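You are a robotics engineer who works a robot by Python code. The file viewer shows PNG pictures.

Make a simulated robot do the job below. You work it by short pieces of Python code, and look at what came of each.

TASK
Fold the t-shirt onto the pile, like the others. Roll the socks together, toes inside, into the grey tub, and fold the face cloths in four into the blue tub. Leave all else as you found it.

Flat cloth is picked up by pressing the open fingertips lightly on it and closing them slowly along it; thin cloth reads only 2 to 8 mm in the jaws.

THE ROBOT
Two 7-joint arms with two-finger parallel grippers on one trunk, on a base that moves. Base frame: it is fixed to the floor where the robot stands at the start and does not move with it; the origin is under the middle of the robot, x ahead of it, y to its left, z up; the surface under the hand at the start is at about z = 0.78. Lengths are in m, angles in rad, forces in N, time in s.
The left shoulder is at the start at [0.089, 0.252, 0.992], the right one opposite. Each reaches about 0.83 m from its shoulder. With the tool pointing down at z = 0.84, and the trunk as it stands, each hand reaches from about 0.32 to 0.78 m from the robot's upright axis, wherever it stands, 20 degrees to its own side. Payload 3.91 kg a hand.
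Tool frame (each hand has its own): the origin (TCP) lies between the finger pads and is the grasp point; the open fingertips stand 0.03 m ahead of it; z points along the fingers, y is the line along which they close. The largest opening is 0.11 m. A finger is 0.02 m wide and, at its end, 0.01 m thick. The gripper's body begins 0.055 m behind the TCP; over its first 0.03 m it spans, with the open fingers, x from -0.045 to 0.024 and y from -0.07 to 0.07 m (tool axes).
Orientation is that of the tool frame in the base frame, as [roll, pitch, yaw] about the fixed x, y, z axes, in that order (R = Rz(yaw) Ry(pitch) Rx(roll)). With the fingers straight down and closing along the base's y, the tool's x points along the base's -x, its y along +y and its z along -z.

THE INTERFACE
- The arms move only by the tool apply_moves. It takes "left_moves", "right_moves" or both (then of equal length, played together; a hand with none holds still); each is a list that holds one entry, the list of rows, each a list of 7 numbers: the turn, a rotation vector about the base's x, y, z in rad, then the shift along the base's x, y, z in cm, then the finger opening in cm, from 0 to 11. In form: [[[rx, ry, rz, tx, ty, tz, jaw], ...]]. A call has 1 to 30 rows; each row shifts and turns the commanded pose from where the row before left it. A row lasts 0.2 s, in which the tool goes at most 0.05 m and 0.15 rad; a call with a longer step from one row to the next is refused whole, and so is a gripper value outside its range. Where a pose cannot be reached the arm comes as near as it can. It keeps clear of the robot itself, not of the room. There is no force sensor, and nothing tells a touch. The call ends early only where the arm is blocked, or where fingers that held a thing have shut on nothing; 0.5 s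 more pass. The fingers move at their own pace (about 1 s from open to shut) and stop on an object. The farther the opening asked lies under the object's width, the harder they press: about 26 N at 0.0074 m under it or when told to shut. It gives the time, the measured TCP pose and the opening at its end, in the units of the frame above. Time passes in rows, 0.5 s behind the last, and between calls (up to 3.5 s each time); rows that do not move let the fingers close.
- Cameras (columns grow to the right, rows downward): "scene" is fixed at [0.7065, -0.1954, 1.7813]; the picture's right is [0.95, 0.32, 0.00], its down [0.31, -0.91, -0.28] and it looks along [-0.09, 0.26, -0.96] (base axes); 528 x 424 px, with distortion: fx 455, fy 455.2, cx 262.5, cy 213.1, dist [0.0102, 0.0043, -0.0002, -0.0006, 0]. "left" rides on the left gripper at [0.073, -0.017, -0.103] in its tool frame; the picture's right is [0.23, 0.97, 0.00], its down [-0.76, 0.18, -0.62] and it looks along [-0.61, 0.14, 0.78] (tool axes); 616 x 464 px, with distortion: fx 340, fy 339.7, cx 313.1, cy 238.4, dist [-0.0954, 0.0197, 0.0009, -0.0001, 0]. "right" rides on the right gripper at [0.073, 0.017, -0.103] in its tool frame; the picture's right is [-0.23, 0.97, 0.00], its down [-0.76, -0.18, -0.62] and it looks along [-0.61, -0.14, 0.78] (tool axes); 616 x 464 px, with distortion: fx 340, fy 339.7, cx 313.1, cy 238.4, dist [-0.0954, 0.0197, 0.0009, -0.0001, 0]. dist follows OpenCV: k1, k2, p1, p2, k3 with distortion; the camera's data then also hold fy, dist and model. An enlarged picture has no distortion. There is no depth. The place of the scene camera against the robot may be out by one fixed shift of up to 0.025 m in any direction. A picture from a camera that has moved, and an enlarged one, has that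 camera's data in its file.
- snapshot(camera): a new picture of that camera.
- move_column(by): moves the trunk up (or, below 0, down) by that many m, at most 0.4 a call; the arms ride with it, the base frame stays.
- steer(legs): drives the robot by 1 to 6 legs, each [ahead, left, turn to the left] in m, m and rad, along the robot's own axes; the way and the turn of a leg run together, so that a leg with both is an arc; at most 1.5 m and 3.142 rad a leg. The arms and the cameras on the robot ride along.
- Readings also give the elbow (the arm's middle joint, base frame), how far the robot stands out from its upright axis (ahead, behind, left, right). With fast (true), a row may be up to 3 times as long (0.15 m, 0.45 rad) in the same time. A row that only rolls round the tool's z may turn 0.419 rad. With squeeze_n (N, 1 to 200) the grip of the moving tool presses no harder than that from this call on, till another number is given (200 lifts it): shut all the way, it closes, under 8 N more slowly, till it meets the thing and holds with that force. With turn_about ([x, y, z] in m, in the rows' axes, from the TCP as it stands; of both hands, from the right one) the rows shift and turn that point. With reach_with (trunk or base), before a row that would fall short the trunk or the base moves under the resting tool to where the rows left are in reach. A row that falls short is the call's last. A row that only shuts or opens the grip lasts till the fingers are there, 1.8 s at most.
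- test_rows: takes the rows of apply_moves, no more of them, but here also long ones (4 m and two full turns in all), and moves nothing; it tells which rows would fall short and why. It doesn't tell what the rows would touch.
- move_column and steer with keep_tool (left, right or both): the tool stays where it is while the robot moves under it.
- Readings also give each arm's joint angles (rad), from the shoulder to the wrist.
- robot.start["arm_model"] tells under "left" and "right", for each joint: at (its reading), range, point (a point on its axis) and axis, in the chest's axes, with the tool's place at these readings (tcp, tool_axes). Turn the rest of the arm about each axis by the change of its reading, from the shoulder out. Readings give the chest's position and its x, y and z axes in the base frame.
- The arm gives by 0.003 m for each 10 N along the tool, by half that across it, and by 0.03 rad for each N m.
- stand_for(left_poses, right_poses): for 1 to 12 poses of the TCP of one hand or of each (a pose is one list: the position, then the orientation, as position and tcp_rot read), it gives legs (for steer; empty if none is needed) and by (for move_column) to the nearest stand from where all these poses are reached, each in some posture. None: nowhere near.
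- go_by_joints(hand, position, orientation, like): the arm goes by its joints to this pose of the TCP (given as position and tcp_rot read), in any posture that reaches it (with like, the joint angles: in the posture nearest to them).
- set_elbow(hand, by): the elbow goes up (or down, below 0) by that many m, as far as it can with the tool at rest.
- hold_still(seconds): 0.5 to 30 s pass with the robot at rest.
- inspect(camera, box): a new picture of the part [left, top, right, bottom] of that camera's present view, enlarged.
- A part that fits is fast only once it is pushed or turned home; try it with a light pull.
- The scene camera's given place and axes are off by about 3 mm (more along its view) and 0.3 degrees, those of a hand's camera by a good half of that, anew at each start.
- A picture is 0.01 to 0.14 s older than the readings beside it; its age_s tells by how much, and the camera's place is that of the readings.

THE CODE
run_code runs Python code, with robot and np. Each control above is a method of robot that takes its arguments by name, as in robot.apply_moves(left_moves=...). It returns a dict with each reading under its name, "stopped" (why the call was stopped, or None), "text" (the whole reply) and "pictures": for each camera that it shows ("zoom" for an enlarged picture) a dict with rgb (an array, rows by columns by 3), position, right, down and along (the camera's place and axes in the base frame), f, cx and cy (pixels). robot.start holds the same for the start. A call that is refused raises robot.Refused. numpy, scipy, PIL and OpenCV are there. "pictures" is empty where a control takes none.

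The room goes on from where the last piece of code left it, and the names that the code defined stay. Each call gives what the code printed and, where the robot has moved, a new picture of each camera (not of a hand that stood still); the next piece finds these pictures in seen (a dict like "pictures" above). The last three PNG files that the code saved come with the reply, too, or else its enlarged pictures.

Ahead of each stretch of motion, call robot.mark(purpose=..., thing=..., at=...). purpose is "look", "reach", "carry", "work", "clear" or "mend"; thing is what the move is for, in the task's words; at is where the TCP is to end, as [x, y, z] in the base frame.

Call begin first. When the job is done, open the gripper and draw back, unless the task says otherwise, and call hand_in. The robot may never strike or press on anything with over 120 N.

Request:
begin()

```text
The code runs in /workdir/runs/start0.
clock: 0.0
left_position: [0.4937, 0.3631, 0.995]
left_tcp_rot: [-3.136, 0.002, -3.136]
left_width: 0.11
left_joint angles: [2.761, 1.063, -1.719, 1.728, 1.901, -1.859, 0.7]
left_elbow: [0.2508, 0.5279, 1.0871]
right_position: [0.4278, -0.0313, 1.0099]
right_tcp_rot: [-3.14, -0.002, -3.138]
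right_width: 0.11
right_joint angles: [2.649, 0.323, -1.449, 1.759, -1.096, 1.738, -1.642]
right_elbow: [0.3811, -0.3292, 1.135]
trunk travel left (down, up): [-0.25, 0.264]
robot x, y, heading: [0.004, -0.0024, -0.001]
stands out: [0.55, 0.32, 0.6, 0.39]
chest position: [0.0734, -0.0001, 1.0035]
chest axes: [[0.8071, 0.0, -0.5905], [0.0, 1.0, 0.0], [0.5905, 0.0, 0.8071]]
at 0 s; pictures: scene, right, left
```

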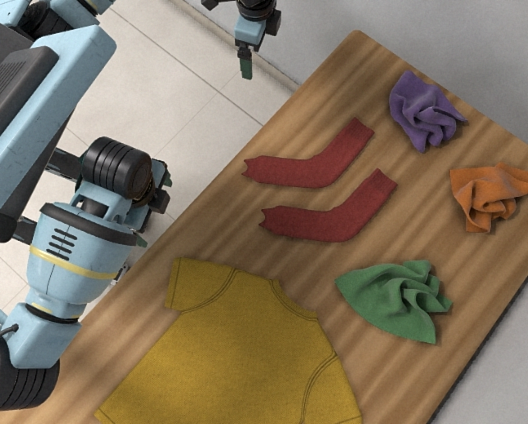

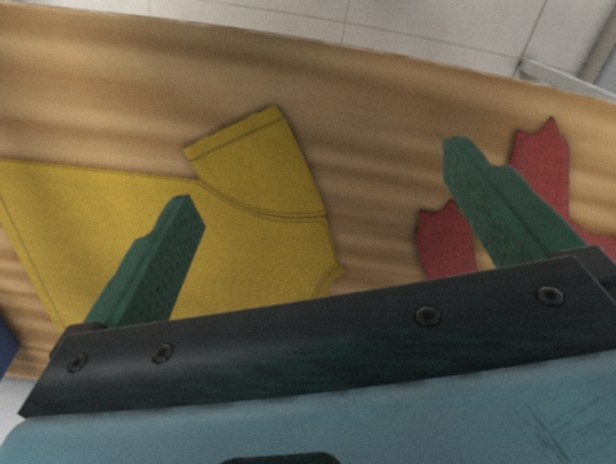

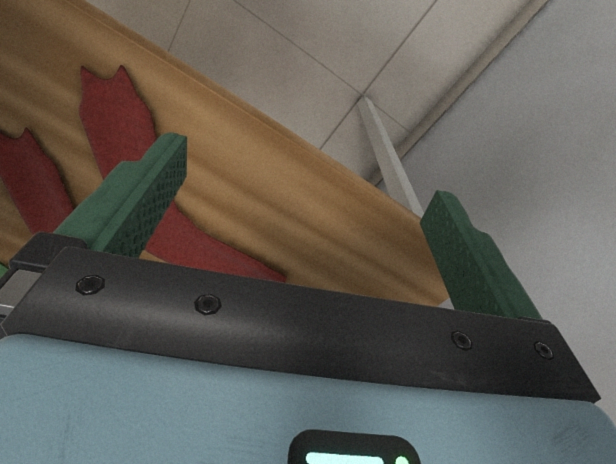

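```python
s=robot.start
for k,v in s.items():
    if k not in('pictures',): print(k, v)
for c,p in s['pictures'].items():
    print(c,{k:(v if k!='rgb' else v.shape) for k,v in p.items()})
import os
print(os.listdir('.'))
from PIL import Image
im=Image.fromarray(s['pictures']['scene']['rgb']).resize((1584,1272),Image.LANCZOS); im.save('scene_big.png')
```

```text
stopped None
text clock: 0.0
left_position: [0.4937, 0.3631, 0.995]
left_tcp_rot: [-3.136, 0.002, -3.136]
left_width: 0.11
left_joint angles: [2.761, 1.063, -1.719, 1.728, 1.901, -1.859, 0.7]
left_elbow: [0.2508, 0.5279, 1.0871]
right_position: [0.4278, -0.0313, 1.0099]
right_tcp_rot: [-3.14, -0.002, -3.138]
right_width: 0.11
right_joint angles: [2.649, 0.323, -1.449, 1.759, -1.096, 1.738, -1.642]
right_elbow: [0.3811, -0.3292, 1.135]
trunk travel left (down, up): [-0.25, 0.264]
robot x, y, heading: [0.004, -0.0024, -0.001]
stands out: [0.55, 0.32, 0.6, 0.39]
chest position: [0.0734, -0.0001, 1.0035]
chest axes: [[0.8071, 0.0, -0.5905], [0.0, 1.0, 0.0], [0.5905, 0.0, 0.8071]]
clock 0.0
left_position [0.4937, 0.3631, 0.995]
left_tcp_rot [-3.136, 0.002, -3.136]
left_width 0.11
left_joint angles [2.761, 1.063, -1.719, 1.728, 1.901, -1.859, 0.7]
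left_elbow [0.2508, 0.5279, 1.0871]
right_position [0.4278, -0.0313, 1.0099]
right_tcp_rot [-3.14, -0.002, -3.138]
right_width 0.11
right_joint angles [2.649, 0.323, -1.449, 1.759, -1.096, 1.738, -1.642]
right_elbow [0.3811, -0.3292, 1.135]
trunk travel left (down, up) [-0.25, 0.264]
robot x, y, heading [0.004, -0.0024, -0.001]
stands out [0.55, 0.32, 0.6, 0.39]
chest position [0.0734, -0.0001, 1.0035]
chest axes [[0.8071, 0.0, -0.5905], [0.0, 1.0, 0.0], [0.5905, 0.0, 0.8071]]
arm_model {'left': {'at': [2.76094, 1.06291, -1.71897, 1.72823, 1.90014, -1.8579, 0.7004], 'range': [[-1.15192, 2.96706], [-0.40143, 2.56563], [-2.56563, 2.56563], [0.03491, 2.51327], [-2.86234, 2.86234], [-2.00713, 2.00713], [-3.00197, 3.00197]], 'point': [[0.02, 0.182, 0.0], [0.02, 0.252, 0.0], [0.038, 0.3392, 0.0451], [0.0939, 0.5284, 0.1727], [0.1431, 0.4918, 0.2552], [0.2316, 0.364, 0.3947], [0.2642, 0.3637, 0.3503]], 'axis': [[0.0, -1.0, 0.0], [-0.9285, 0.0, 0.3715], [-0.1806, -0.8738, -0.4515], [0.8704, 0.0718, -0.4871], [-0.4241, 0.612, -0.6676], [-0.5183, -0.7685, -0.3752], [-0.5921, 0.0059, 0.8058]], 'slides': [False, False, False, False, False, False, False], 'tcp': [0.3441, 0.3629, 0.2415], 'tool_axes': [[-0.8058, -0.006, -0.5921], [-0.0014, 1.0, -0.0083], [0.5921, -0.0059, -0.8058]]}, 'right': {'at': [2.64958, 0.32323, -1.44827, 1.75842, -1.09659, 1.7387, -1.64235], 'range': [[-1.15192, 2.96706], [-0.40143, 2.56563], [-2.56563, 2.56563], [0.03491, 2.51327], [-2.86234, 2.86234], [-2.00713, 2.00713], [-3.00197, 3.00197]], 'point': [[0.02, -0.182, 0.0], [0.02, -0.252, 0.0], [0.0647, -0.2837, 0.0834], [0.1703, -0.3295, 0.2882], [0.1795, -0.2368, 0.3318], [0.1705, -0.0313, 0.3681], [0.2029, -0.0314, 0.3236]], 'axis': [[0.0, -1.0, 0.0], [0.8814, 0.0, -0.4725], [0.448, -0.3176, 0.8357], [-0.8931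, -0.1159, 0.4347], [-0.0432, 0.9838, 0.1737], [-0.8062, 0.0684, -0.5877], [0.589, -0.0013, -0.8081]], 'slides': [False, False, False, False, False, False, False], 'tcp': [0.2824, -0.0316, 0.2145], 'tool_axes': [[-0.8081, -0.003, -0.589], [-0.0017, 1.0, -0.0028], [0.589, -0.0013, -0.8081]]}}
scene {'position': array([ 0.7065, -0.1954,  1.7813]), 'right': array([0.948 , 0.3181, 0.    ]), 'down': array([ 0.3055, -0.9103, -0.2795]), 'along': array([-0.0889,  0.2649, -0.9602]), 'f': 455.0, 'cx': 262.5, 'cy': 213.1, 'fy': 455.2, 'dist': array([ 0.0102,  0.0043, -0.0002, -0.0006,  0.    ]), 'model': 'radial', 'age_s': 0.026, 'rgb': (424, 528, 3)}
right {'position': array([ 0.3556, -0.0148,  1.1138]), 'right': array([ 0.2246,  0.9744, -0.0019]), 'down': array([ 0.7635, -0.1748,  0.6217]), 'along': array([ 0.6054, -0.1411, -0.7834]), 'f': 340.0, 'cx': 313.1, 'cy': 238.4, 'fy': 339.7, 'dist': array([-0.0954,  0.0197,  0.0009, -0.0001,  0.    ]), 'model': 'radial', 'age_s': 0.038, 'rgb': (464, 616, 3)}
left {'position': array([0.421 , 0.3457, 1.0983]), 'right': array([-0.2328,  0.9725, -0.006 ]), 'down': array([0.7597, 0.1857, 0.6231]), 'along': array([ 0.6072,  0.1404, -0.782 ]), 'f': 340.0, 'cx': 313.1, 'cy': 238.4, 'fy': 339.7, 'dist': array([-0.0954,  0.0197,  0.0009, -0.0001,  0.    ]), 'model': 'radial', 'age_s': 0.051, 'rgb': (464, 616, 3)}
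['now.json', '.link', '.new', '.mark', '.shown', 'printed.txt', 'pics']
at 0 s; pictures: scene_big.png
```

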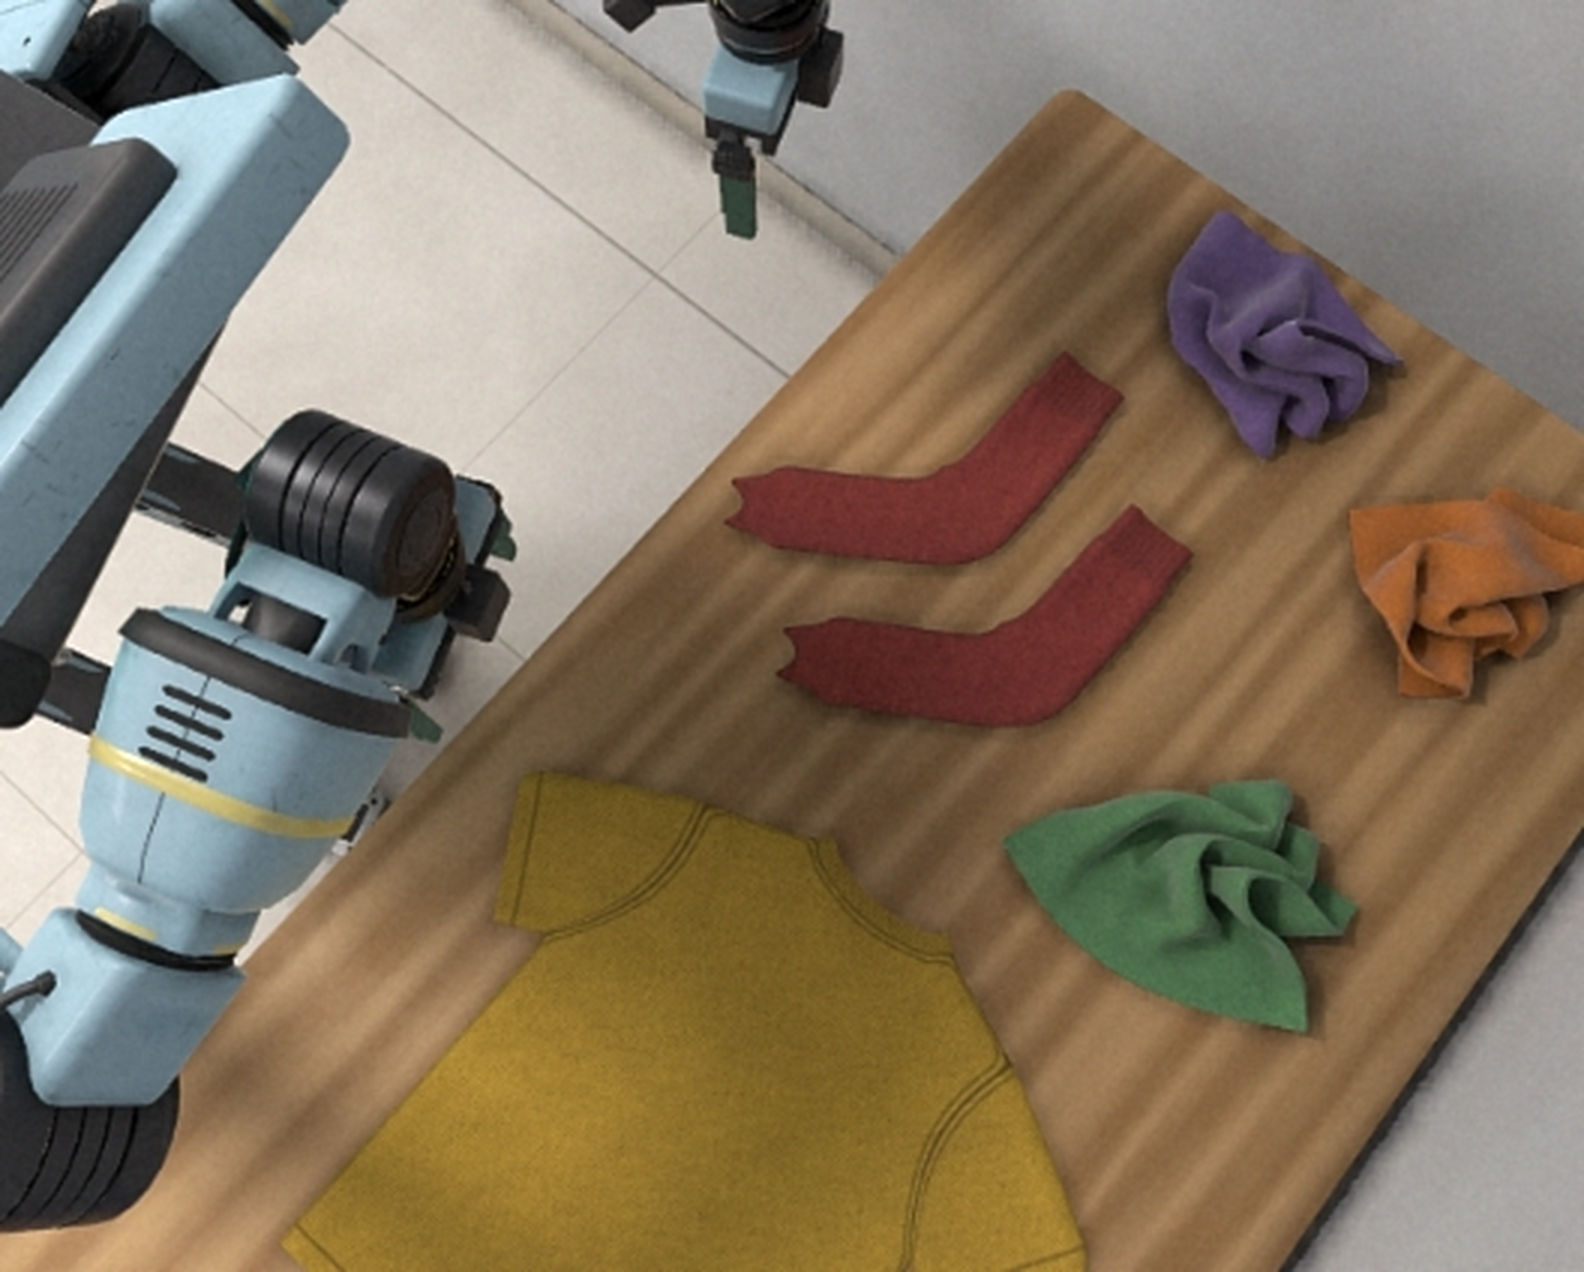

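```python
lib = r'''
import numpy as np, cv2
from PIL import Image, ImageDraw
from scipy.spatial.transform import Rotation as Ro
def KD(p):
    K=np.array([[p['f'],0,p['cx']],[0,p.get('fy',p['f']),p['cy']],[0,0,1.]])
    D=np.array(p.get('dist',np.zeros(5)),float) if p.get('dist') is not None else np.zeros(5)
    return K,D
def Rc(p): return np.array([p['right'],p['down'],p['along']],float)
def proj(p,P):
    P=np.atleast_2d(np.array(P,float)); K,D=KD(p)
    c=(P-p['position'])@Rc(p).T
    z=c[:,2].copy(); z[z<1e-3]=1e-3
    x=c[:,0]/z;y=c[:,1]/z;r2=x*x+y*y
    k=1+D[0]*r2+D[1]*r2**2+D[4]*r2**3
    xd=x*k+2*D[2]*x*y+D[3]*(r2+2*x*x); yd=y*k+D[2]*(r2+2*y*y)+2*D[3]*x*y
    u=np.stack([K[0,0]*xd+K[0,2],K[1,1]*yd+K[1,2]],1)
    u[(c[:,2]<1e-3)|(r2>3)]=-1e4
    return u
def ray(p,uv):
    K,D=KD(p); uv=np.atleast_2d(np.array(uv,float))
    n=cv2.undistortPointsIter(uv.reshape(-1,1,2),K,D,None,None,(3,50,1e-9)).reshape(-1,2)
    d=np.c_[n,np.ones(len(n))]@Rc(p)
    return d/np.linalg.norm(d,axis=1)[:,None]
def hit(p,uv,z=0.78):
    d=ray(p,uv); t=(z-p['position'][2])/d[:,2]
    return p['position']+d*t[:,None]
def tri(pus):
    A=np.zeros((3,3));b=np.zeros(3)
    for p,uv in pus:
        d=ray(p,uv)[0];M=np.eye(3)-np.outer(d,d);A+=M;b+=M@p['position']
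    X=np.linalg.solve(A,b)
    return X,[np.round(proj(p,X)[0]-uv,1) for p,uv in pus]
'''
open('lib.py','w').write(lib); exec(lib)
S0=robot.start['pictures']
sc=S0['scene']
pts={'corner':(1070/3,85/3),'near edge1':(790/3,378/3),'near edge2':(240/3,965/3),'far1':(1584/3,828/3),'far2':(1282/3,1272/3),'side':(1584/3,432/3)}
for k,v in pts.items(): print(k,hit(sc,v).round(3))
def ortho(p,x0,x1,y0,y1,res=0.001,z=0.78):
    xs=np.arange(x1,x0,-res); ys=np.arange(y1,y0,-res)
    X,Y=np.meshgrid(xs,ys,indexing='ij')
    u=proj(p,np.c_[X.ravel(),Y.ravel(),np.full(X.size,z)]).astype(np.float32)
    return cv2.remap(p['rgb'],u[:,0].reshape(X.shape),u[:,1].reshape(X.shape),cv2.INTER_CUBIC)
ims=[ortho(S0[c],0,1.4,-1.0,0.8,0.002) for c in ('scene','right','left')]
Image.fromarray(np.hstack(ims[:2])).save('o.png')
```

```text
corner [[0.687 0.631 0.78 ]]
near edge1 [[0.546 0.29  0.78 ]]
near edge2 [[ 0.321 -0.272  0.78 ]]
far1 [[1.212 0.13  0.78 ]]
far2 [[ 1.069 -0.233  0.78 ]]
side [[1.161 0.445 0.78 ]]
at 0 s; pictures: o.png
```

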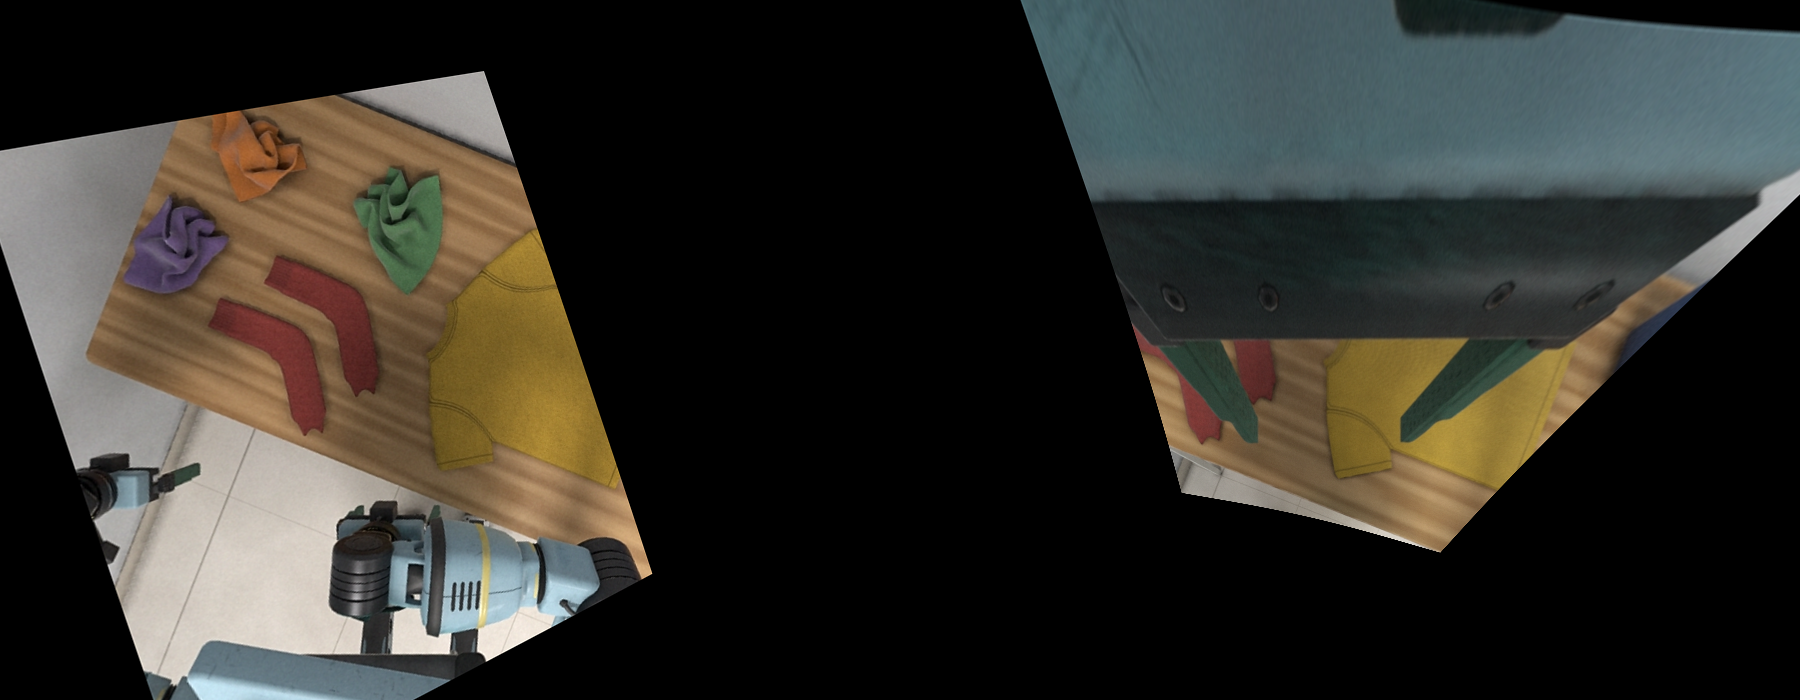

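```python
TH=np.arctan2(-0.376,0.927)
def T(P):
    P=np.array(P,float);c,s=np.cos(TH),np.sin(TH);Q=P.copy()
    Q[...,0]=c*P[...,0]+s*P[...,1];Q[...,1]=-s*P[...,0]+c*P[...,1];return Q
def B(Q):
    Q=np.array(Q,float);c,s=np.cos(TH),np.sin(TH);P=Q.copy()
    P[...,0]=c*Q[...,0]-s*Q[...,1];P[...,1]=s*Q[...,0]+c*Q[...,1];return P
print('wall scene',T(hit(sc,[(500/3,0),(880/3,275/3)],0)).round(3))
L=S0['left'];Rr=S0['right']
print('wall left',T(hit(L,[(540,0),(370,180)],0)).round(3), 'leg foot',T(hit(L,[(364,97)],0)).round(3))
print('edge left cam',T(hit(L,[(100,10),(300,147),(420,215),(448,300)])).round(3))
print('edge right cam',T(hit(Rr,[(30,7),(340,47),(600,100)])).round(3))
print('edge scene',T(hit(sc,list(pts.values()))).round(3))
for a in [('sock1 tip a',(733/3,480/3),(552,117),(123,66)),('sock1 tip b',(726/3,522/3),(519,130),(82,67)),('sock2 a',(783/3,628/3),(452,199),(27,128)),('sleeve',(524/3,773/3),(274,104),None),('sleeve b',(495/3,918/3),(183,149),None),('cuff',(1065/3,352/3),None,(286,277))]:
    print(a[0],[T(hit(p,u))[0].round(3) for p,u in zip((sc,Rr,L),a[1:]) if u is not None])
print(tri([(Rr,(552,117)),(L,(123,66))]),tri([(Rr,(519,130)),(L,(82,67))]),tri([(Rr,(452,199)),(L,(27,128))]))
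z=robot.inspect(camera='scene',box=[370,50,500,170]); z=robot.inspect(camera='scene',box=[428,145,528,245]); z=robot.inspect(camera='scene',box=[325,235,465,360])
print(z['text'], z['pictures']['zoom']['rgb'].shape)
```

```text
wall scene [[-0.63   0.976  0.   ]
 [ 0.13   0.99  -0.   ]]
wall left [[-0.087  1.     0.   ]
 [ 0.633  0.992  0.   ]] leg foot [[0.419 0.781 0.   ]]
edge left cam [[0.374 0.342 0.78 ]
 [0.381 0.546 0.78 ]
 [0.368 0.704 0.78 ]
 [0.447 0.845 0.78 ]]
edge right cam [[ 0.382 -0.122  0.78 ]
 [ 0.379  0.15   0.78 ]
 [ 0.375  0.418  0.78 ]]
edge scene [[ 0.399  0.843  0.78 ]
 [ 0.397  0.474  0.78 ]
 [ 0.4   -0.132  0.78 ]
 [ 1.075  0.576  0.78 ]
 [ 1.078  0.186  0.78 ]
 [ 0.908  0.849  0.78 ]]
sock1 tip a [array([0.42 , 0.377, 0.78 ]), array([0.401, 0.377, 0.78 ]), array([0.407, 0.373, 0.78 ])]
sock1 tip b [array([0.44 , 0.347, 0.78 ]), array([0.421, 0.349, 0.78 ]), array([0.429, 0.341, 0.78 ])]
sock2 a [array([0.53, 0.31, 0.78]), array([0.513, 0.312, 0.78 ]), array([0.521, 0.306, 0.78 ])]
sleeve [array([0.457, 0.1  , 0.78 ]), array([0.439, 0.098, 0.78 ])]
sleeve b [array([0.515, 0.01 , 0.78 ]), array([0.499, 0.007, 0.78 ])]
cuff [array([0.551, 0.637, 0.78 ]), array([0.542, 0.633, 0.78 ])]
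(array([0.51375224, 0.19581012, 0.78436416]), [array([-0.3,  2.2]), array([ 0.5, -2.5])]) (array([0.52001123, 0.16090024, 0.78818011]), [array([-0.2,  2.6]), array([ 0.6, -2.9])]) (array([0.5909291 , 0.09405758, 0.78640124]), [array([0.1, 2.1]), array([ 0.6, -2.4])])
3.40 times; it has an f, cx and cy of its own (425, 528, 3)
at 0 s; pictures: 002_zoom.png, 003_zoom.png, 004_zoom.png
```

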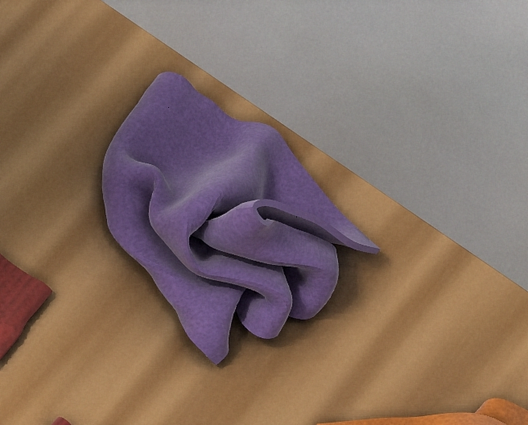

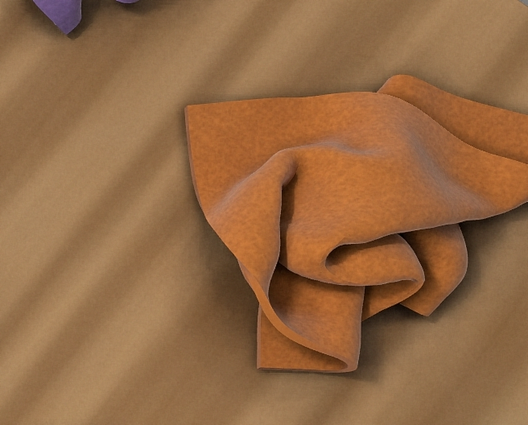

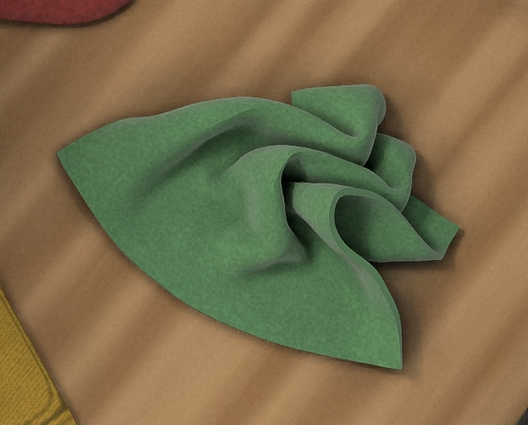

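```python
lib2 = r'''
TH=np.arctan2(-0.376,0.927)
RT=Ro.from_euler('z',TH)
def T(P):
    P=np.array(P,float);c,s=np.cos(TH),np.sin(TH);Q=P.copy()
    Q[...,0]=c*P[...,0]+s*P[...,1];Q[...,1]=-s*P[...,0]+c*P[...,1];return Q
def B(Q):
    Q=np.array(Q,float);c,s=np.cos(TH),np.sin(TH);P=Q.copy()
    P[...,0]=c*Q[...,0]-s*Q[...,1];P[...,1]=s*Q[...,0]+c*Q[...,1];return P
DOWN=Ro.from_matrix(np.diag([-1.,1,-1]))
def ori(yaw=0,pitch=0,roll=0):
    # table frame, degrees. yaw 0: camera on the robot side, jaws along Y. pitch>0: fingers lean toward the way the camera looks. roll>0: fingers lean to the left
    return Ro.from_euler('z',yaw,degrees=True)*Ro.from_euler('y',-pitch,degrees=True)*Ro.from_euler('x',roll,degrees=True)*DOWN
ST={}
def upd(r):
    for k,v in r.items():
        if k not in('pictures',): ST[k]=v
    return r
def pose(h):
    return T(ST[h+'_position']), RT.inv()*Ro.from_euler('xyz',ST[h+'_tcp_rot'])
def ypr(R):
    e=(R*DOWN.inv()).as_euler('ZYX',degrees=True); return np.array([e[0],-e[1],e[2]])
def status():
    for h in('left','right'):
        p,R=pose(h)
        print(h,p.round(4),ypr(R).round(1),'w',ST[h+'_width'],'q',np.round(ST[h+'_joint angles'],2),'elb',T(ST[h+'_elbow']).round(2))
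    b=ST['robot x, y, heading']
    print('base',T([b[0],b[1],0])[:2].round(3),round(float(np.degrees(b[2]-TH)),1),'chest',T(ST['chest position']).round(3),'trunk',ST['trunk travel left (down, up)'],'out',ST['stands out'],'t',ST['clock'],'stopped',ST.get('stopped'))
def mark(purpose,thing,at): robot.mark(purpose=purpose,thing=thing,at=[float(x) for x in B(at)])
def orthoT(p,X0,X1,Y0,Y1,res=0.001,z=0.78,grid=0.05,mask=False):
    xs=np.arange(X1,X0,-res); ys=np.arange(Y1,Y0,-res)
    X,Y=np.meshgrid(xs,ys,indexing='ij')
    u=proj(p,B(np.c_[X.ravel(),Y.ravel(),np.full(X.size,z)])).astype(np.float32)
    im=cv2.remap(p['rgb'],u[:,0].reshape(X.shape),u[:,1].reshape(X.shape),cv2.INTER_CUBIC)
    if mask:
        H,W=p['rgb'].shape[:2]
        m=np.minimum(np.minimum(u[:,0],W-1-u[:,0]),np.minimum(u[:,1],H-1-u[:,1])).reshape(X.shape)
        return im,m
    return gridim(im,X0,X1,Y0,Y1,res,grid) if grid else im
def gridim(im,X0,X1,Y0,Y1,res,grid):
    im=np.ascontiguousarray(im);o=im.copy()
    for x in np.arange(np.ceil(X0/grid),np.floor(X1/grid)+1)*grid:
        r=int(round((X1-x)/res));cv2.line(o,(0,r),(im.shape[1],r),(255,255,255),1)
    for y in np.arange(np.ceil(Y0/grid),np.floor(Y1/grid)+1)*grid:
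        c=int(round((Y1-y)/res));cv2.line(o,(c,0),(c,im.shape[0]),(255,255,255),1)
    im=cv2.addWeighted(im,0.8,o,0.2,0)
    for x in np.arange(np.ceil(X0/grid),np.floor(X1/grid)+1)*grid:
        r=int(round((X1-x)/res));cv2.putText(im,'%.2f'%x,(2,r-2),0,0.42,(255,255,255),1,cv2.LINE_AA)
    for y in np.arange(np.ceil(Y0/grid),np.floor(Y1/grid)+1)*grid:
        c=int(round((Y1-y)/res));cv2.putText(im,'%.2f'%y,(c+2,12),0,0.42,(255,255,255),1,cv2.LINE_AA)
    return im
def save(im,n='v.png'): Image.fromarray(im).save(n)
'''
open('lib2.py','w').write(lib2); exec(lib2)
upd(robot.start); status()
for y in (0,-30):
    R=ori(y,10); print(R.as_matrix().round(2))
def rowsto(h,p,R,jaw,n):
    p0,R0=pose(h)
    dp=B(np.array(p)-p0)*100/n; dr=RT.apply((R*R0.inv()).as_rotvec())/n
    return [list(dr)+list(dp)+[jaw]]*n
mark('look','pile and tubs',[0.43,-0.03,1.01])
r=upd(robot.steer(legs=[[0,0,float(TH+0.001)]])); print(r['text']); status()
```

```text
left [0.321 0.522 0.995] [22.4  0.1 -0.3] w 0.11 q [ 2.76  1.06 -1.72  1.73  1.9  -1.86  0.7 ] elb [0.03 0.58 1.09]
right [0.4082 0.1318 1.0099] [22.3 -0.1 -0.1] w 0.11 q [ 2.65  0.32 -1.45  1.76 -1.1   1.74 -1.64] elb [ 0.48 -0.16  1.14]
base [ 0.005 -0.001] 22.0 chest [0.068 0.027 1.004] trunk [-0.25, 0.264] out [0.55, 0.32, 0.6, 0.39] t 0.0 stopped None
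[[-0.98  0.    0.17]
 [ 0.    1.    0.  ]
 [-0.17  0.   -0.98]]
[[-0.85  0.5   0.15]
 [ 0.49  0.87 -0.09]
 [-0.17  0.   -0.98]]
clock: 1.7
left_position: [0.5943, 0.1496, 0.9952]
left_tcp_rot: [-3.137, 0.002, 2.759]
left_width: 0.11
left_joint angles: [2.761, 1.063, -1.719, 1.728, 1.901, -1.859, 0.7]
left_elbow: [0.432, 0.394, 1.0869]
right_position: [0.3842, -0.1908, 1.0098]
right_tcp_rot: [-3.14, -0.002, 2.758]
right_width: 0.11
right_joint angles: [2.649, 0.323, -1.449, 1.759, -1.096, 1.738, -1.642]
right_elbow: [0.2281, -0.4491, 1.135]
trunk travel left (down, up): [-0.25, 0.264]
robot x, y, heading: [0.0026, 0.0032, -0.381]
stands out: [0.55, 0.32, 0.6, 0.39]
chest position: [0.0678, -0.0274, 1.0035]
chest axes: [[0.7471, -0.3054, -0.5904], [0.3782, 0.9257, -0.0002], [0.5466, -0.2231, 0.8071]]
left [0.4945 0.362  0.9952] [ 0.2  0.1 -0.3] w 0.11 q [ 2.76  1.06 -1.72  1.73  1.9  -1.86  0.7 ] elb [0.25 0.53 1.09]
right [ 0.4277 -0.0324  1.0098] [ 0.1 -0.1 -0.1] w 0.11 q [ 2.65  0.32 -1.45  1.76 -1.1   1.74 -1.64] elb [ 0.38 -0.33  1.14]
base [0.001 0.004] 0.2 chest [0.073 0.    1.004] trunk [-0.25, 0.264] out [0.55, 0.32, 0.6, 0.39] t 1.7 stopped None
at 2 s; pictures: scene, right, left
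```

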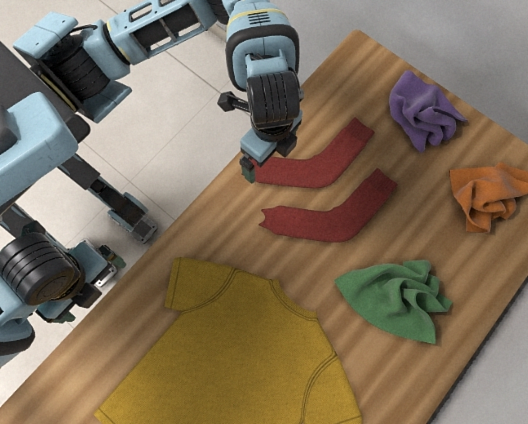

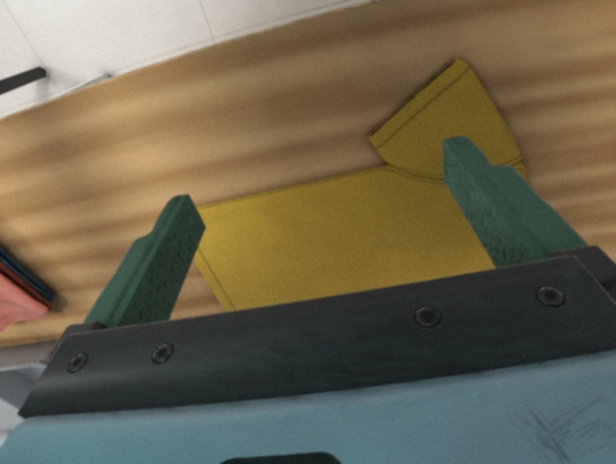

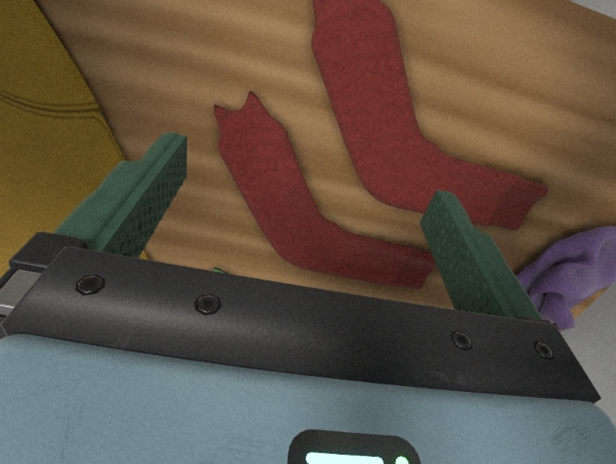

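```python
lib3 = r'''
from scipy.interpolate import PchipInterpolator
CMD={}
def cur(h):
    p,R=pose(h)
    if h in CMD:
        pc,Rc_,j=CMD[h]
        if np.linalg.norm(pc-p)<0.02 and (Rc_*R.inv()).magnitude()<0.08: return pc.copy(),Rc_,j
        return p,R,j
    return p,R,ST[h+'_width']*100
def mkrows(h,seq):
    p0,R0,_=cur(h);rows=[]
    for p,R,j in seq:
        rows.append([float(x) for x in list(RT.apply((R*R0.inv()).as_rotvec()))+list(B(np.array(p)-p0)*100)+[min(11,max(0,j))]])
        p0,R0=np.array(p),R
    return rows
def path(h,wps,v=0.04,w=0.13,n=None,smooth=True,ease=True):
    # wps: list of (p,R,jaw); None keeps the value before. returns the per-row poses
    p0,R0,j0=cur(h) if isinstance(h,str) else h
    P=[np.array(p0,float)];Rs=[R0];J=[j0]
    for p,R,j in wps:
        P.append(P[-1] if p is None else np.array(p,float));Rs.append(Rs[-1] if R is None else R);J.append(J[-1] if j is None else j)
    d=[max(np.linalg.norm(P[i+1]-P[i])/v,(Rs[i+1]*Rs[i].inv()).magnitude()/w,0.3) for i in range(len(P)-1)]
    s=np.r_[0,np.cumsum(d)]
    from scipy.spatial.transform import Slerp
    sl=Slerp(s,Ro.concatenate(Rs))
    f=PchipInterpolator(s,np.array(P)) if smooth and len(P)>2 else (lambda t: np.array([np.interp(t,s,np.array(P)[:,k]) for k in range(3)]).T)
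    N=n or int(np.ceil(s[-1]))+(1 if ease and s[-1]>2 else 0)
    while True:
        wt=np.ones(N)
        if ease and N>3: wt[0]=0.6;wt[-1]=0.5
        t=np.minimum(np.cumsum(wt)/wt.sum()*s[-1],s[-1])
        Q=f(t);RR=sl(t);JJ=np.interp(t,s,J)
        QQ=np.vstack([P[0],Q]);RA=Ro.concatenate([R0,RR])
        if np.linalg.norm(np.diff(QQ,axis=0),axis=1).max()<0.0495 and (RA[1:]*RA[:-1].inv()).magnitude().max()<0.148: break
        N+=1
    return [(Q[i],RR[i],float(JJ[i])) for i in range(N)]
def both(lw,rw,ls='left',rs='right',**k):
    a=path(ls,lw,**k);b=path(rs,rw,**k);k.pop('n',None)
    while len(a)!=len(b):
        n=max(len(a),len(b));a=path(ls,lw,n=n,**k);b=path(rs,rw,n=n,**k)
    return a,b
def pad(a,n): return a+[a[-1]]*(n-len(a))
def test(left=None,right=None):
    kw={}
    for h,s in(('left',left),('right',right)):
        if s:
            if len(s)>30: s=[s[i] for i in np.unique(np.linspace(0,len(s)-1,30).round().astype(int))]
            kw[h+'_moves']=[mkrows(h,s)]
    r=robot.test_rows(**kw);print(r['text']);return r
def run(left=None,right=None,quiet=False,**k):
    n=max(len(left or []),len(right or []))
    if left: left=pad(left,n)
    if right: right=pad(right,n)
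    for i in range(0,n,30):
        kw=dict(k)
        for h,s in(('left',left),('right',right)):
            if s: kw[h+'_moves']=[mkrows(h,s[i:i+30])]
        r=upd(robot.apply_moves(**kw))
        bad=False
        for h,s in(('left',left),('right',right)):
            if s:
                e=s[i:i+30][-1];CMD[h]=(np.array(e[0],float),e[1],e[2])
                p,R=pose(h);er=p-e[0]
                if np.linalg.norm(er)>0.003 or (R*e[1].inv()).magnitude()>0.03: print(h,'off by',er.round(4),round((R*e[1].inv()).magnitude(),3))
                if np.linalg.norm(er)>0.02: bad=True
        if r['stopped'] or bad:
            print('STOPPED',r['text']);CMD.clear();break
    if not quiet: status()
    return r
def snap(c):
    return robot.snapshot(camera=c)['pictures'][c]
def zoom(c,box):
    return robot.inspect(camera=c,box=[int(x) for x in box])['pictures']['zoom']
'''
open('lib3.py','w').write(lib3); exec(lib3)
P1=dict(seen)
a=path('right',[([0.50,-0.40,1.17],ori(-15,5),11)],v=0.045)
test(right=a)
mark('look','pile and tubs',[0.50,-0.40,1.17])
r=run(right=a)
```

```text
right hand would fall short: row 8, 9, 10, 11 (row 8: joint 1, 6 at its end (1 is at the shoulder); short by 0.011 m and 0.0 rad; another posture of the arm reaches the last pose; with reach_with the robot looks for a place from which the rows are in reach)
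right off by [-0.0198  0.0999 -0.0445] 0.073
STOPPED clock: 3.7
left_position: [0.5944, 0.1491, 0.9953]
left_tcp_rot: [-3.137, 0.002, 2.759]
left_width: 0.11
left_joint angles: [2.759, 1.063, -1.719, 1.73, 1.899, -1.857, 0.7]
left_elbow: [0.4318, 0.3939, 1.088]
right_position: [0.3322, -0.4586, 1.1255]
right_tcp_rot: [3.14, 0.064, 2.564]
right_width: 0.11
right_joint angles: [2.957, 0.827, -1.646, 1.546, -1.094, 2.011, -2.145]
right_elbow: [0.07, -0.5439, 1.16]
right hand out of reach, approached as far as the arm can: row 8 (row 8: joint 1, 6 at its end (1 is at the shoulder); short by 0.011 m and 0.0 rad)
right joints allow a turn about the tool's z of: [5.061, -0.873]
trunk travel left (down, up): [-0.25, 0.264]
robot x, y, heading: [0.0026, 0.0031, -0.381]
stands out: [0.55, 0.32, 0.6, 0.55]
chest position: [0.0677, -0.0276, 1.0043]
chest axes: [[0.7474, -0.3057, -0.5899], [0.3785, 0.9256, -0.0001], [0.546, -0.2232, 0.8075]]
left [0.4948 0.3616 0.9953] [ 0.2  0.1 -0.3] w 0.11 q [ 2.76  1.06 -1.72  1.73  1.9  -1.86  0.7 ] elb [0.25 0.53 1.09]
right [ 0.4802 -0.3001  1.1255] [-11.    3.7   0.1] w 0.11 q [ 2.96  0.83 -1.65  1.55 -1.09  2.01 -2.14] elb [ 0.27 -0.48  1.16]
base [0.001 0.004] 0.2 chest [ 0.073 -0.     1.004] trunk [-0.25, 0.264] out [0.55, 0.32, 0.6, 0.55] t 3.7 stopped None
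at 4 s; pictures: scene, right
```

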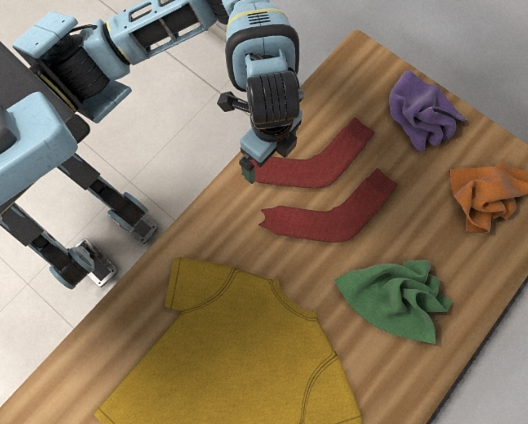

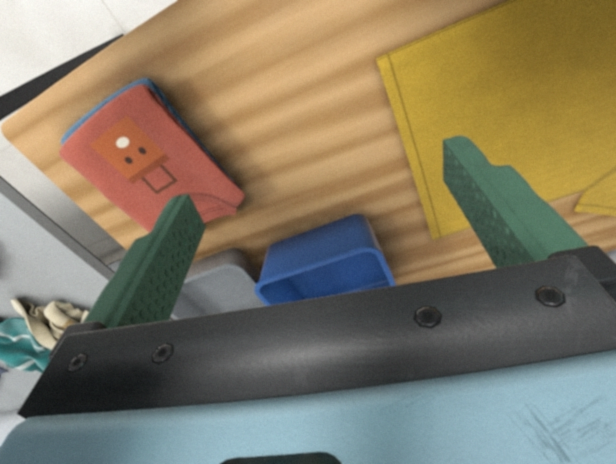

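```python
P2=dict(seen)
zp=zoom('right',[40,60,270,250]); zt=zoom('right',[150,190,420,340])
save(zp['rgb'],'a.png');save(zt['rgb'],'b.png')
save(orthoT(P2['right'],0.3,1.15,-1.0,0.1,0.001),'c.png')
```

```text
at 4 s; pictures: a.png, b.png, c.png
```

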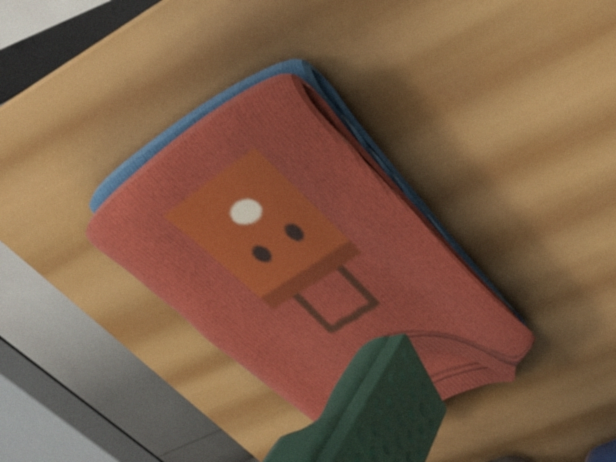

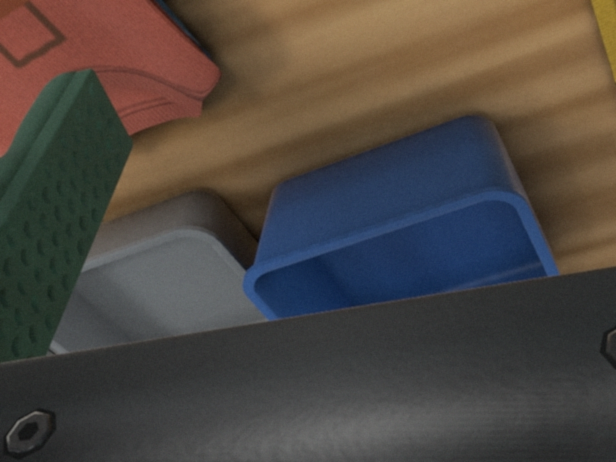

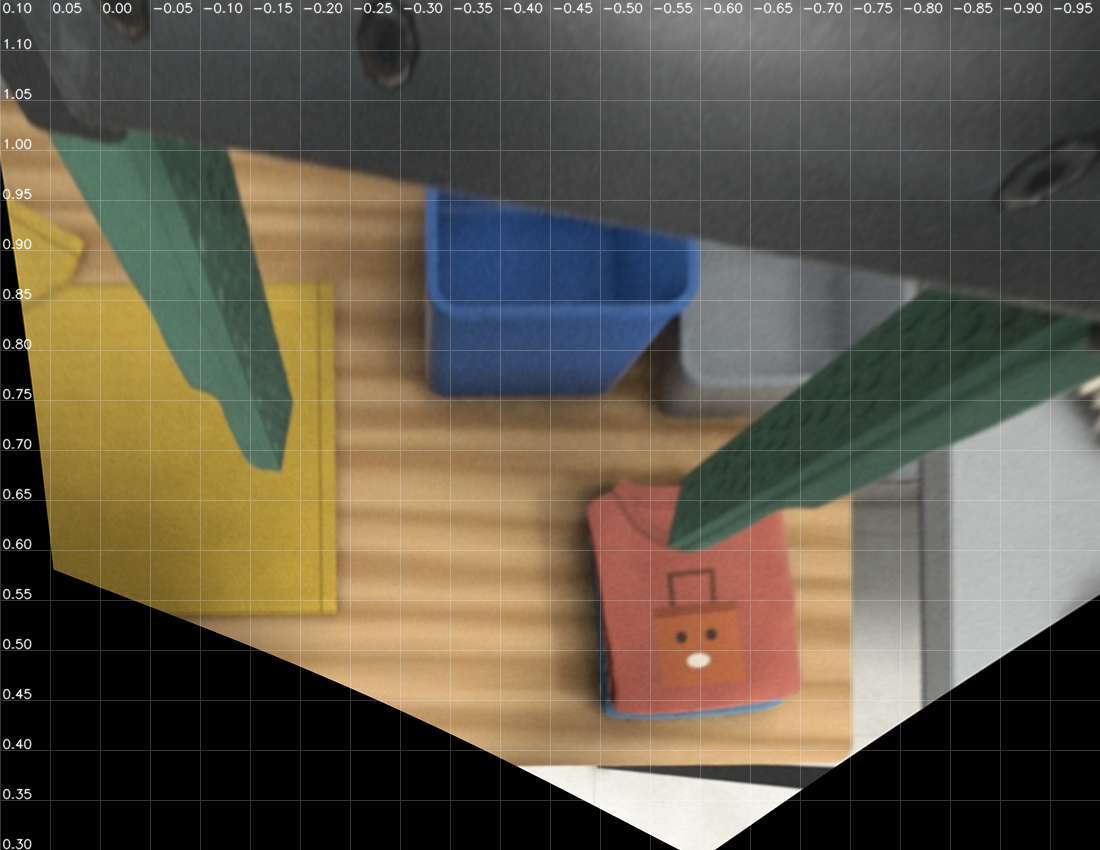

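```python
z1=zoom('scene',[0,130,180,320]); save(z1['rgb'],'a.png')
print(T(P2['right']['position']))
for nm,u1,u2 in [('red shoulder corner',(47,311),(243,199))]:
    X,e=tri([(P1['right'],u1),(P2['right'],u2)]);print(nm,T(X).round(3),e)
def P6(p,R): return [float(x) for x in list(B(p))+list((RT*R).as_euler('xyz'))]
for X in (0.8,0.9,0.96,1.0,1.05):
    r=robot.stand_for(left_poses=[P6([X,0.08,0.81],ori(-90))],right_poses=[P6([0.86,-0.22,0.81],ori(-90))]);print(X,r['text'])
def mosaic(X0,X1,Y0,Y1,res=0.001,z=0.78,grid=0.05,tile=130,cam='scene'):
    p=snap(cam) if cam!='scene' else SC
    xs=np.linspace(X0,X1,30);ys=np.linspace(Y0,Y1,30);X,Y=np.meshgrid(xs,ys)
    H,W=p['rgb'].shape[:2]
    u=proj(fix(p) if cam=='scene' else p,B(np.c_[X.ravel(),Y.ravel(),np.full(X.size,z)]));u=u[u[:,0]>-5000]
    u=np.clip(u,0,[W,H]);a=u.min(0);b=u.max(0)
    tw,th=tile,tile*H/W
    nx=max(1,int(np.ceil((b[0]-a[0]-8)/(tw-8))));ny=max(1,int(np.ceil((b[1]-a[1]-8)/(th-8))))
    best=None
    for x in np.linspace(a[0],max(a[0],b[0]-tw),nx):
        for y in np.linspace(a[1],max(a[1],b[1]-th),ny):
            x=min(x,W-tw);y=min(y,H-th)
            if not ((u[:,0]>x-5)&(u[:,0]<x+tw+5)&(u[:,1]>y-5)&(u[:,1]<y+th+5)).any(): continue
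            q=zoom(cam,[x,y,x+tw,y+th])
            im,m=orthoT(fix(q) if cam=='scene' else q,X0,X1,Y0,Y1,res,z,mask=True)
            if best is None: best=im;bm=m
            else:
                k=m>bm;best[k]=im[k];bm=np.maximum(m,bm)
    return gridim(best,X0,X1,Y0,Y1,res,grid) if grid else best
SC=S0['scene']
SOFF=B(np.array([-0.015,-0.002,0]))
def fix(p):
    q=dict(p);q['position']=np.array(p['position'])+SOFF;return q
save(mosaic(0.36,1.1,-0.3,0.88,0.0008),'b.png')
```

```text
[ 0.40587625 -0.26875088  1.2246    ]
red shoulder corner [ 0.629 -0.474  0.818] [array([0.6, 0.7]), array([-0.6, -0.6])]
0.8 legs: [[0.3, 0.0, 0.0]]
by: 0.0
0.9 legs: [[0.3, -0.15, 0.0]]
by: 0.0
0.96 legs: [[0.3, -0.15, 0.0]]
by: 0.0
1.0 legs: [[0.375, -0.15, 0.0]]
by: 0.2
1.05 legs: [[0.375, -0.15, 0.0], [0.0, 0.0, -0.262]]
by: 0.2
at 4 s; pictures: scene, a.png, b.png
```

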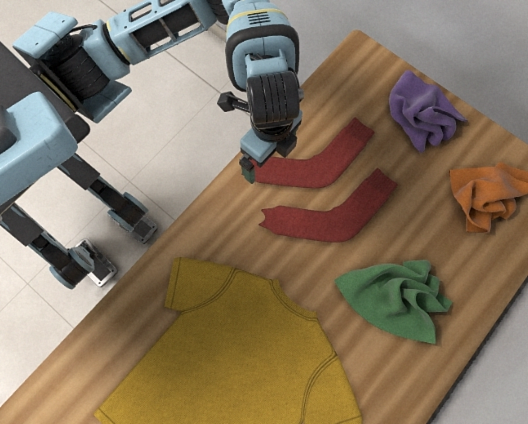

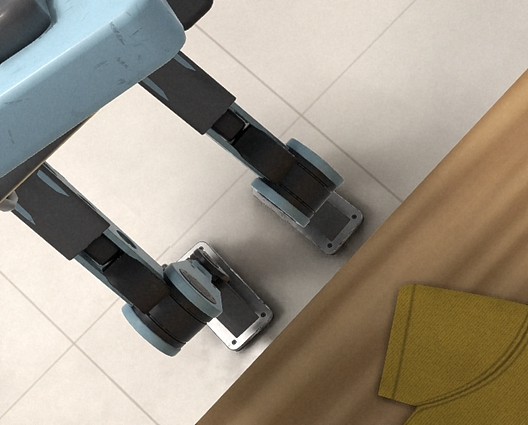

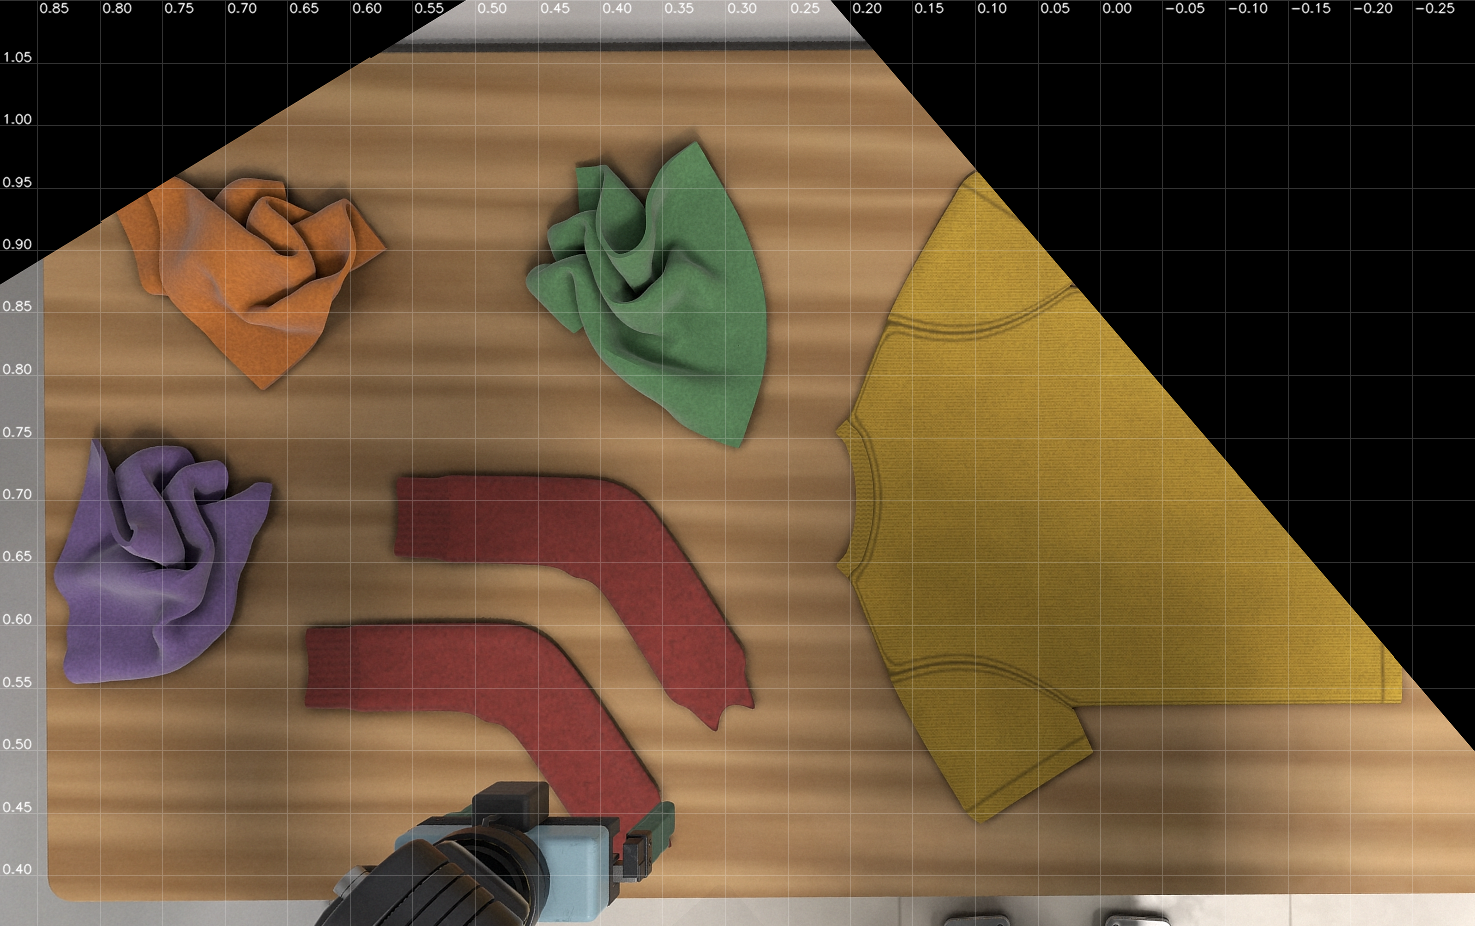

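```python
X,e=tri([(P1['right'],(45,72)),(P2['right'],(122,36))]);print('bar',T(X).round(3),e)
a=zoom('right',[120,70,225,150]);b=zoom('right',[170,145,275,225]);c=zoom('right',[350,30,455,110]);d=zoom('right',[0,0,200,150])
save(np.vstack([np.hstack([a['rgb'][:460],b['rgb'][:460]]),np.hstack([c['rgb'][:460],d['rgb'][:460]])]),'a.png')
save(orthoT(zp,0.38,0.70,-0.72,-0.42,0.0004,z=0.815,grid=0.02),'b.png')
save(P1['right']['rgb'],'c.png')
```

```text
bar [ 0.354 -0.906 -0.008] [array([-1.8, -1.9]), array([1.8, 1.7])]
at 4 s; pictures: a.png, b.png, c.png
```

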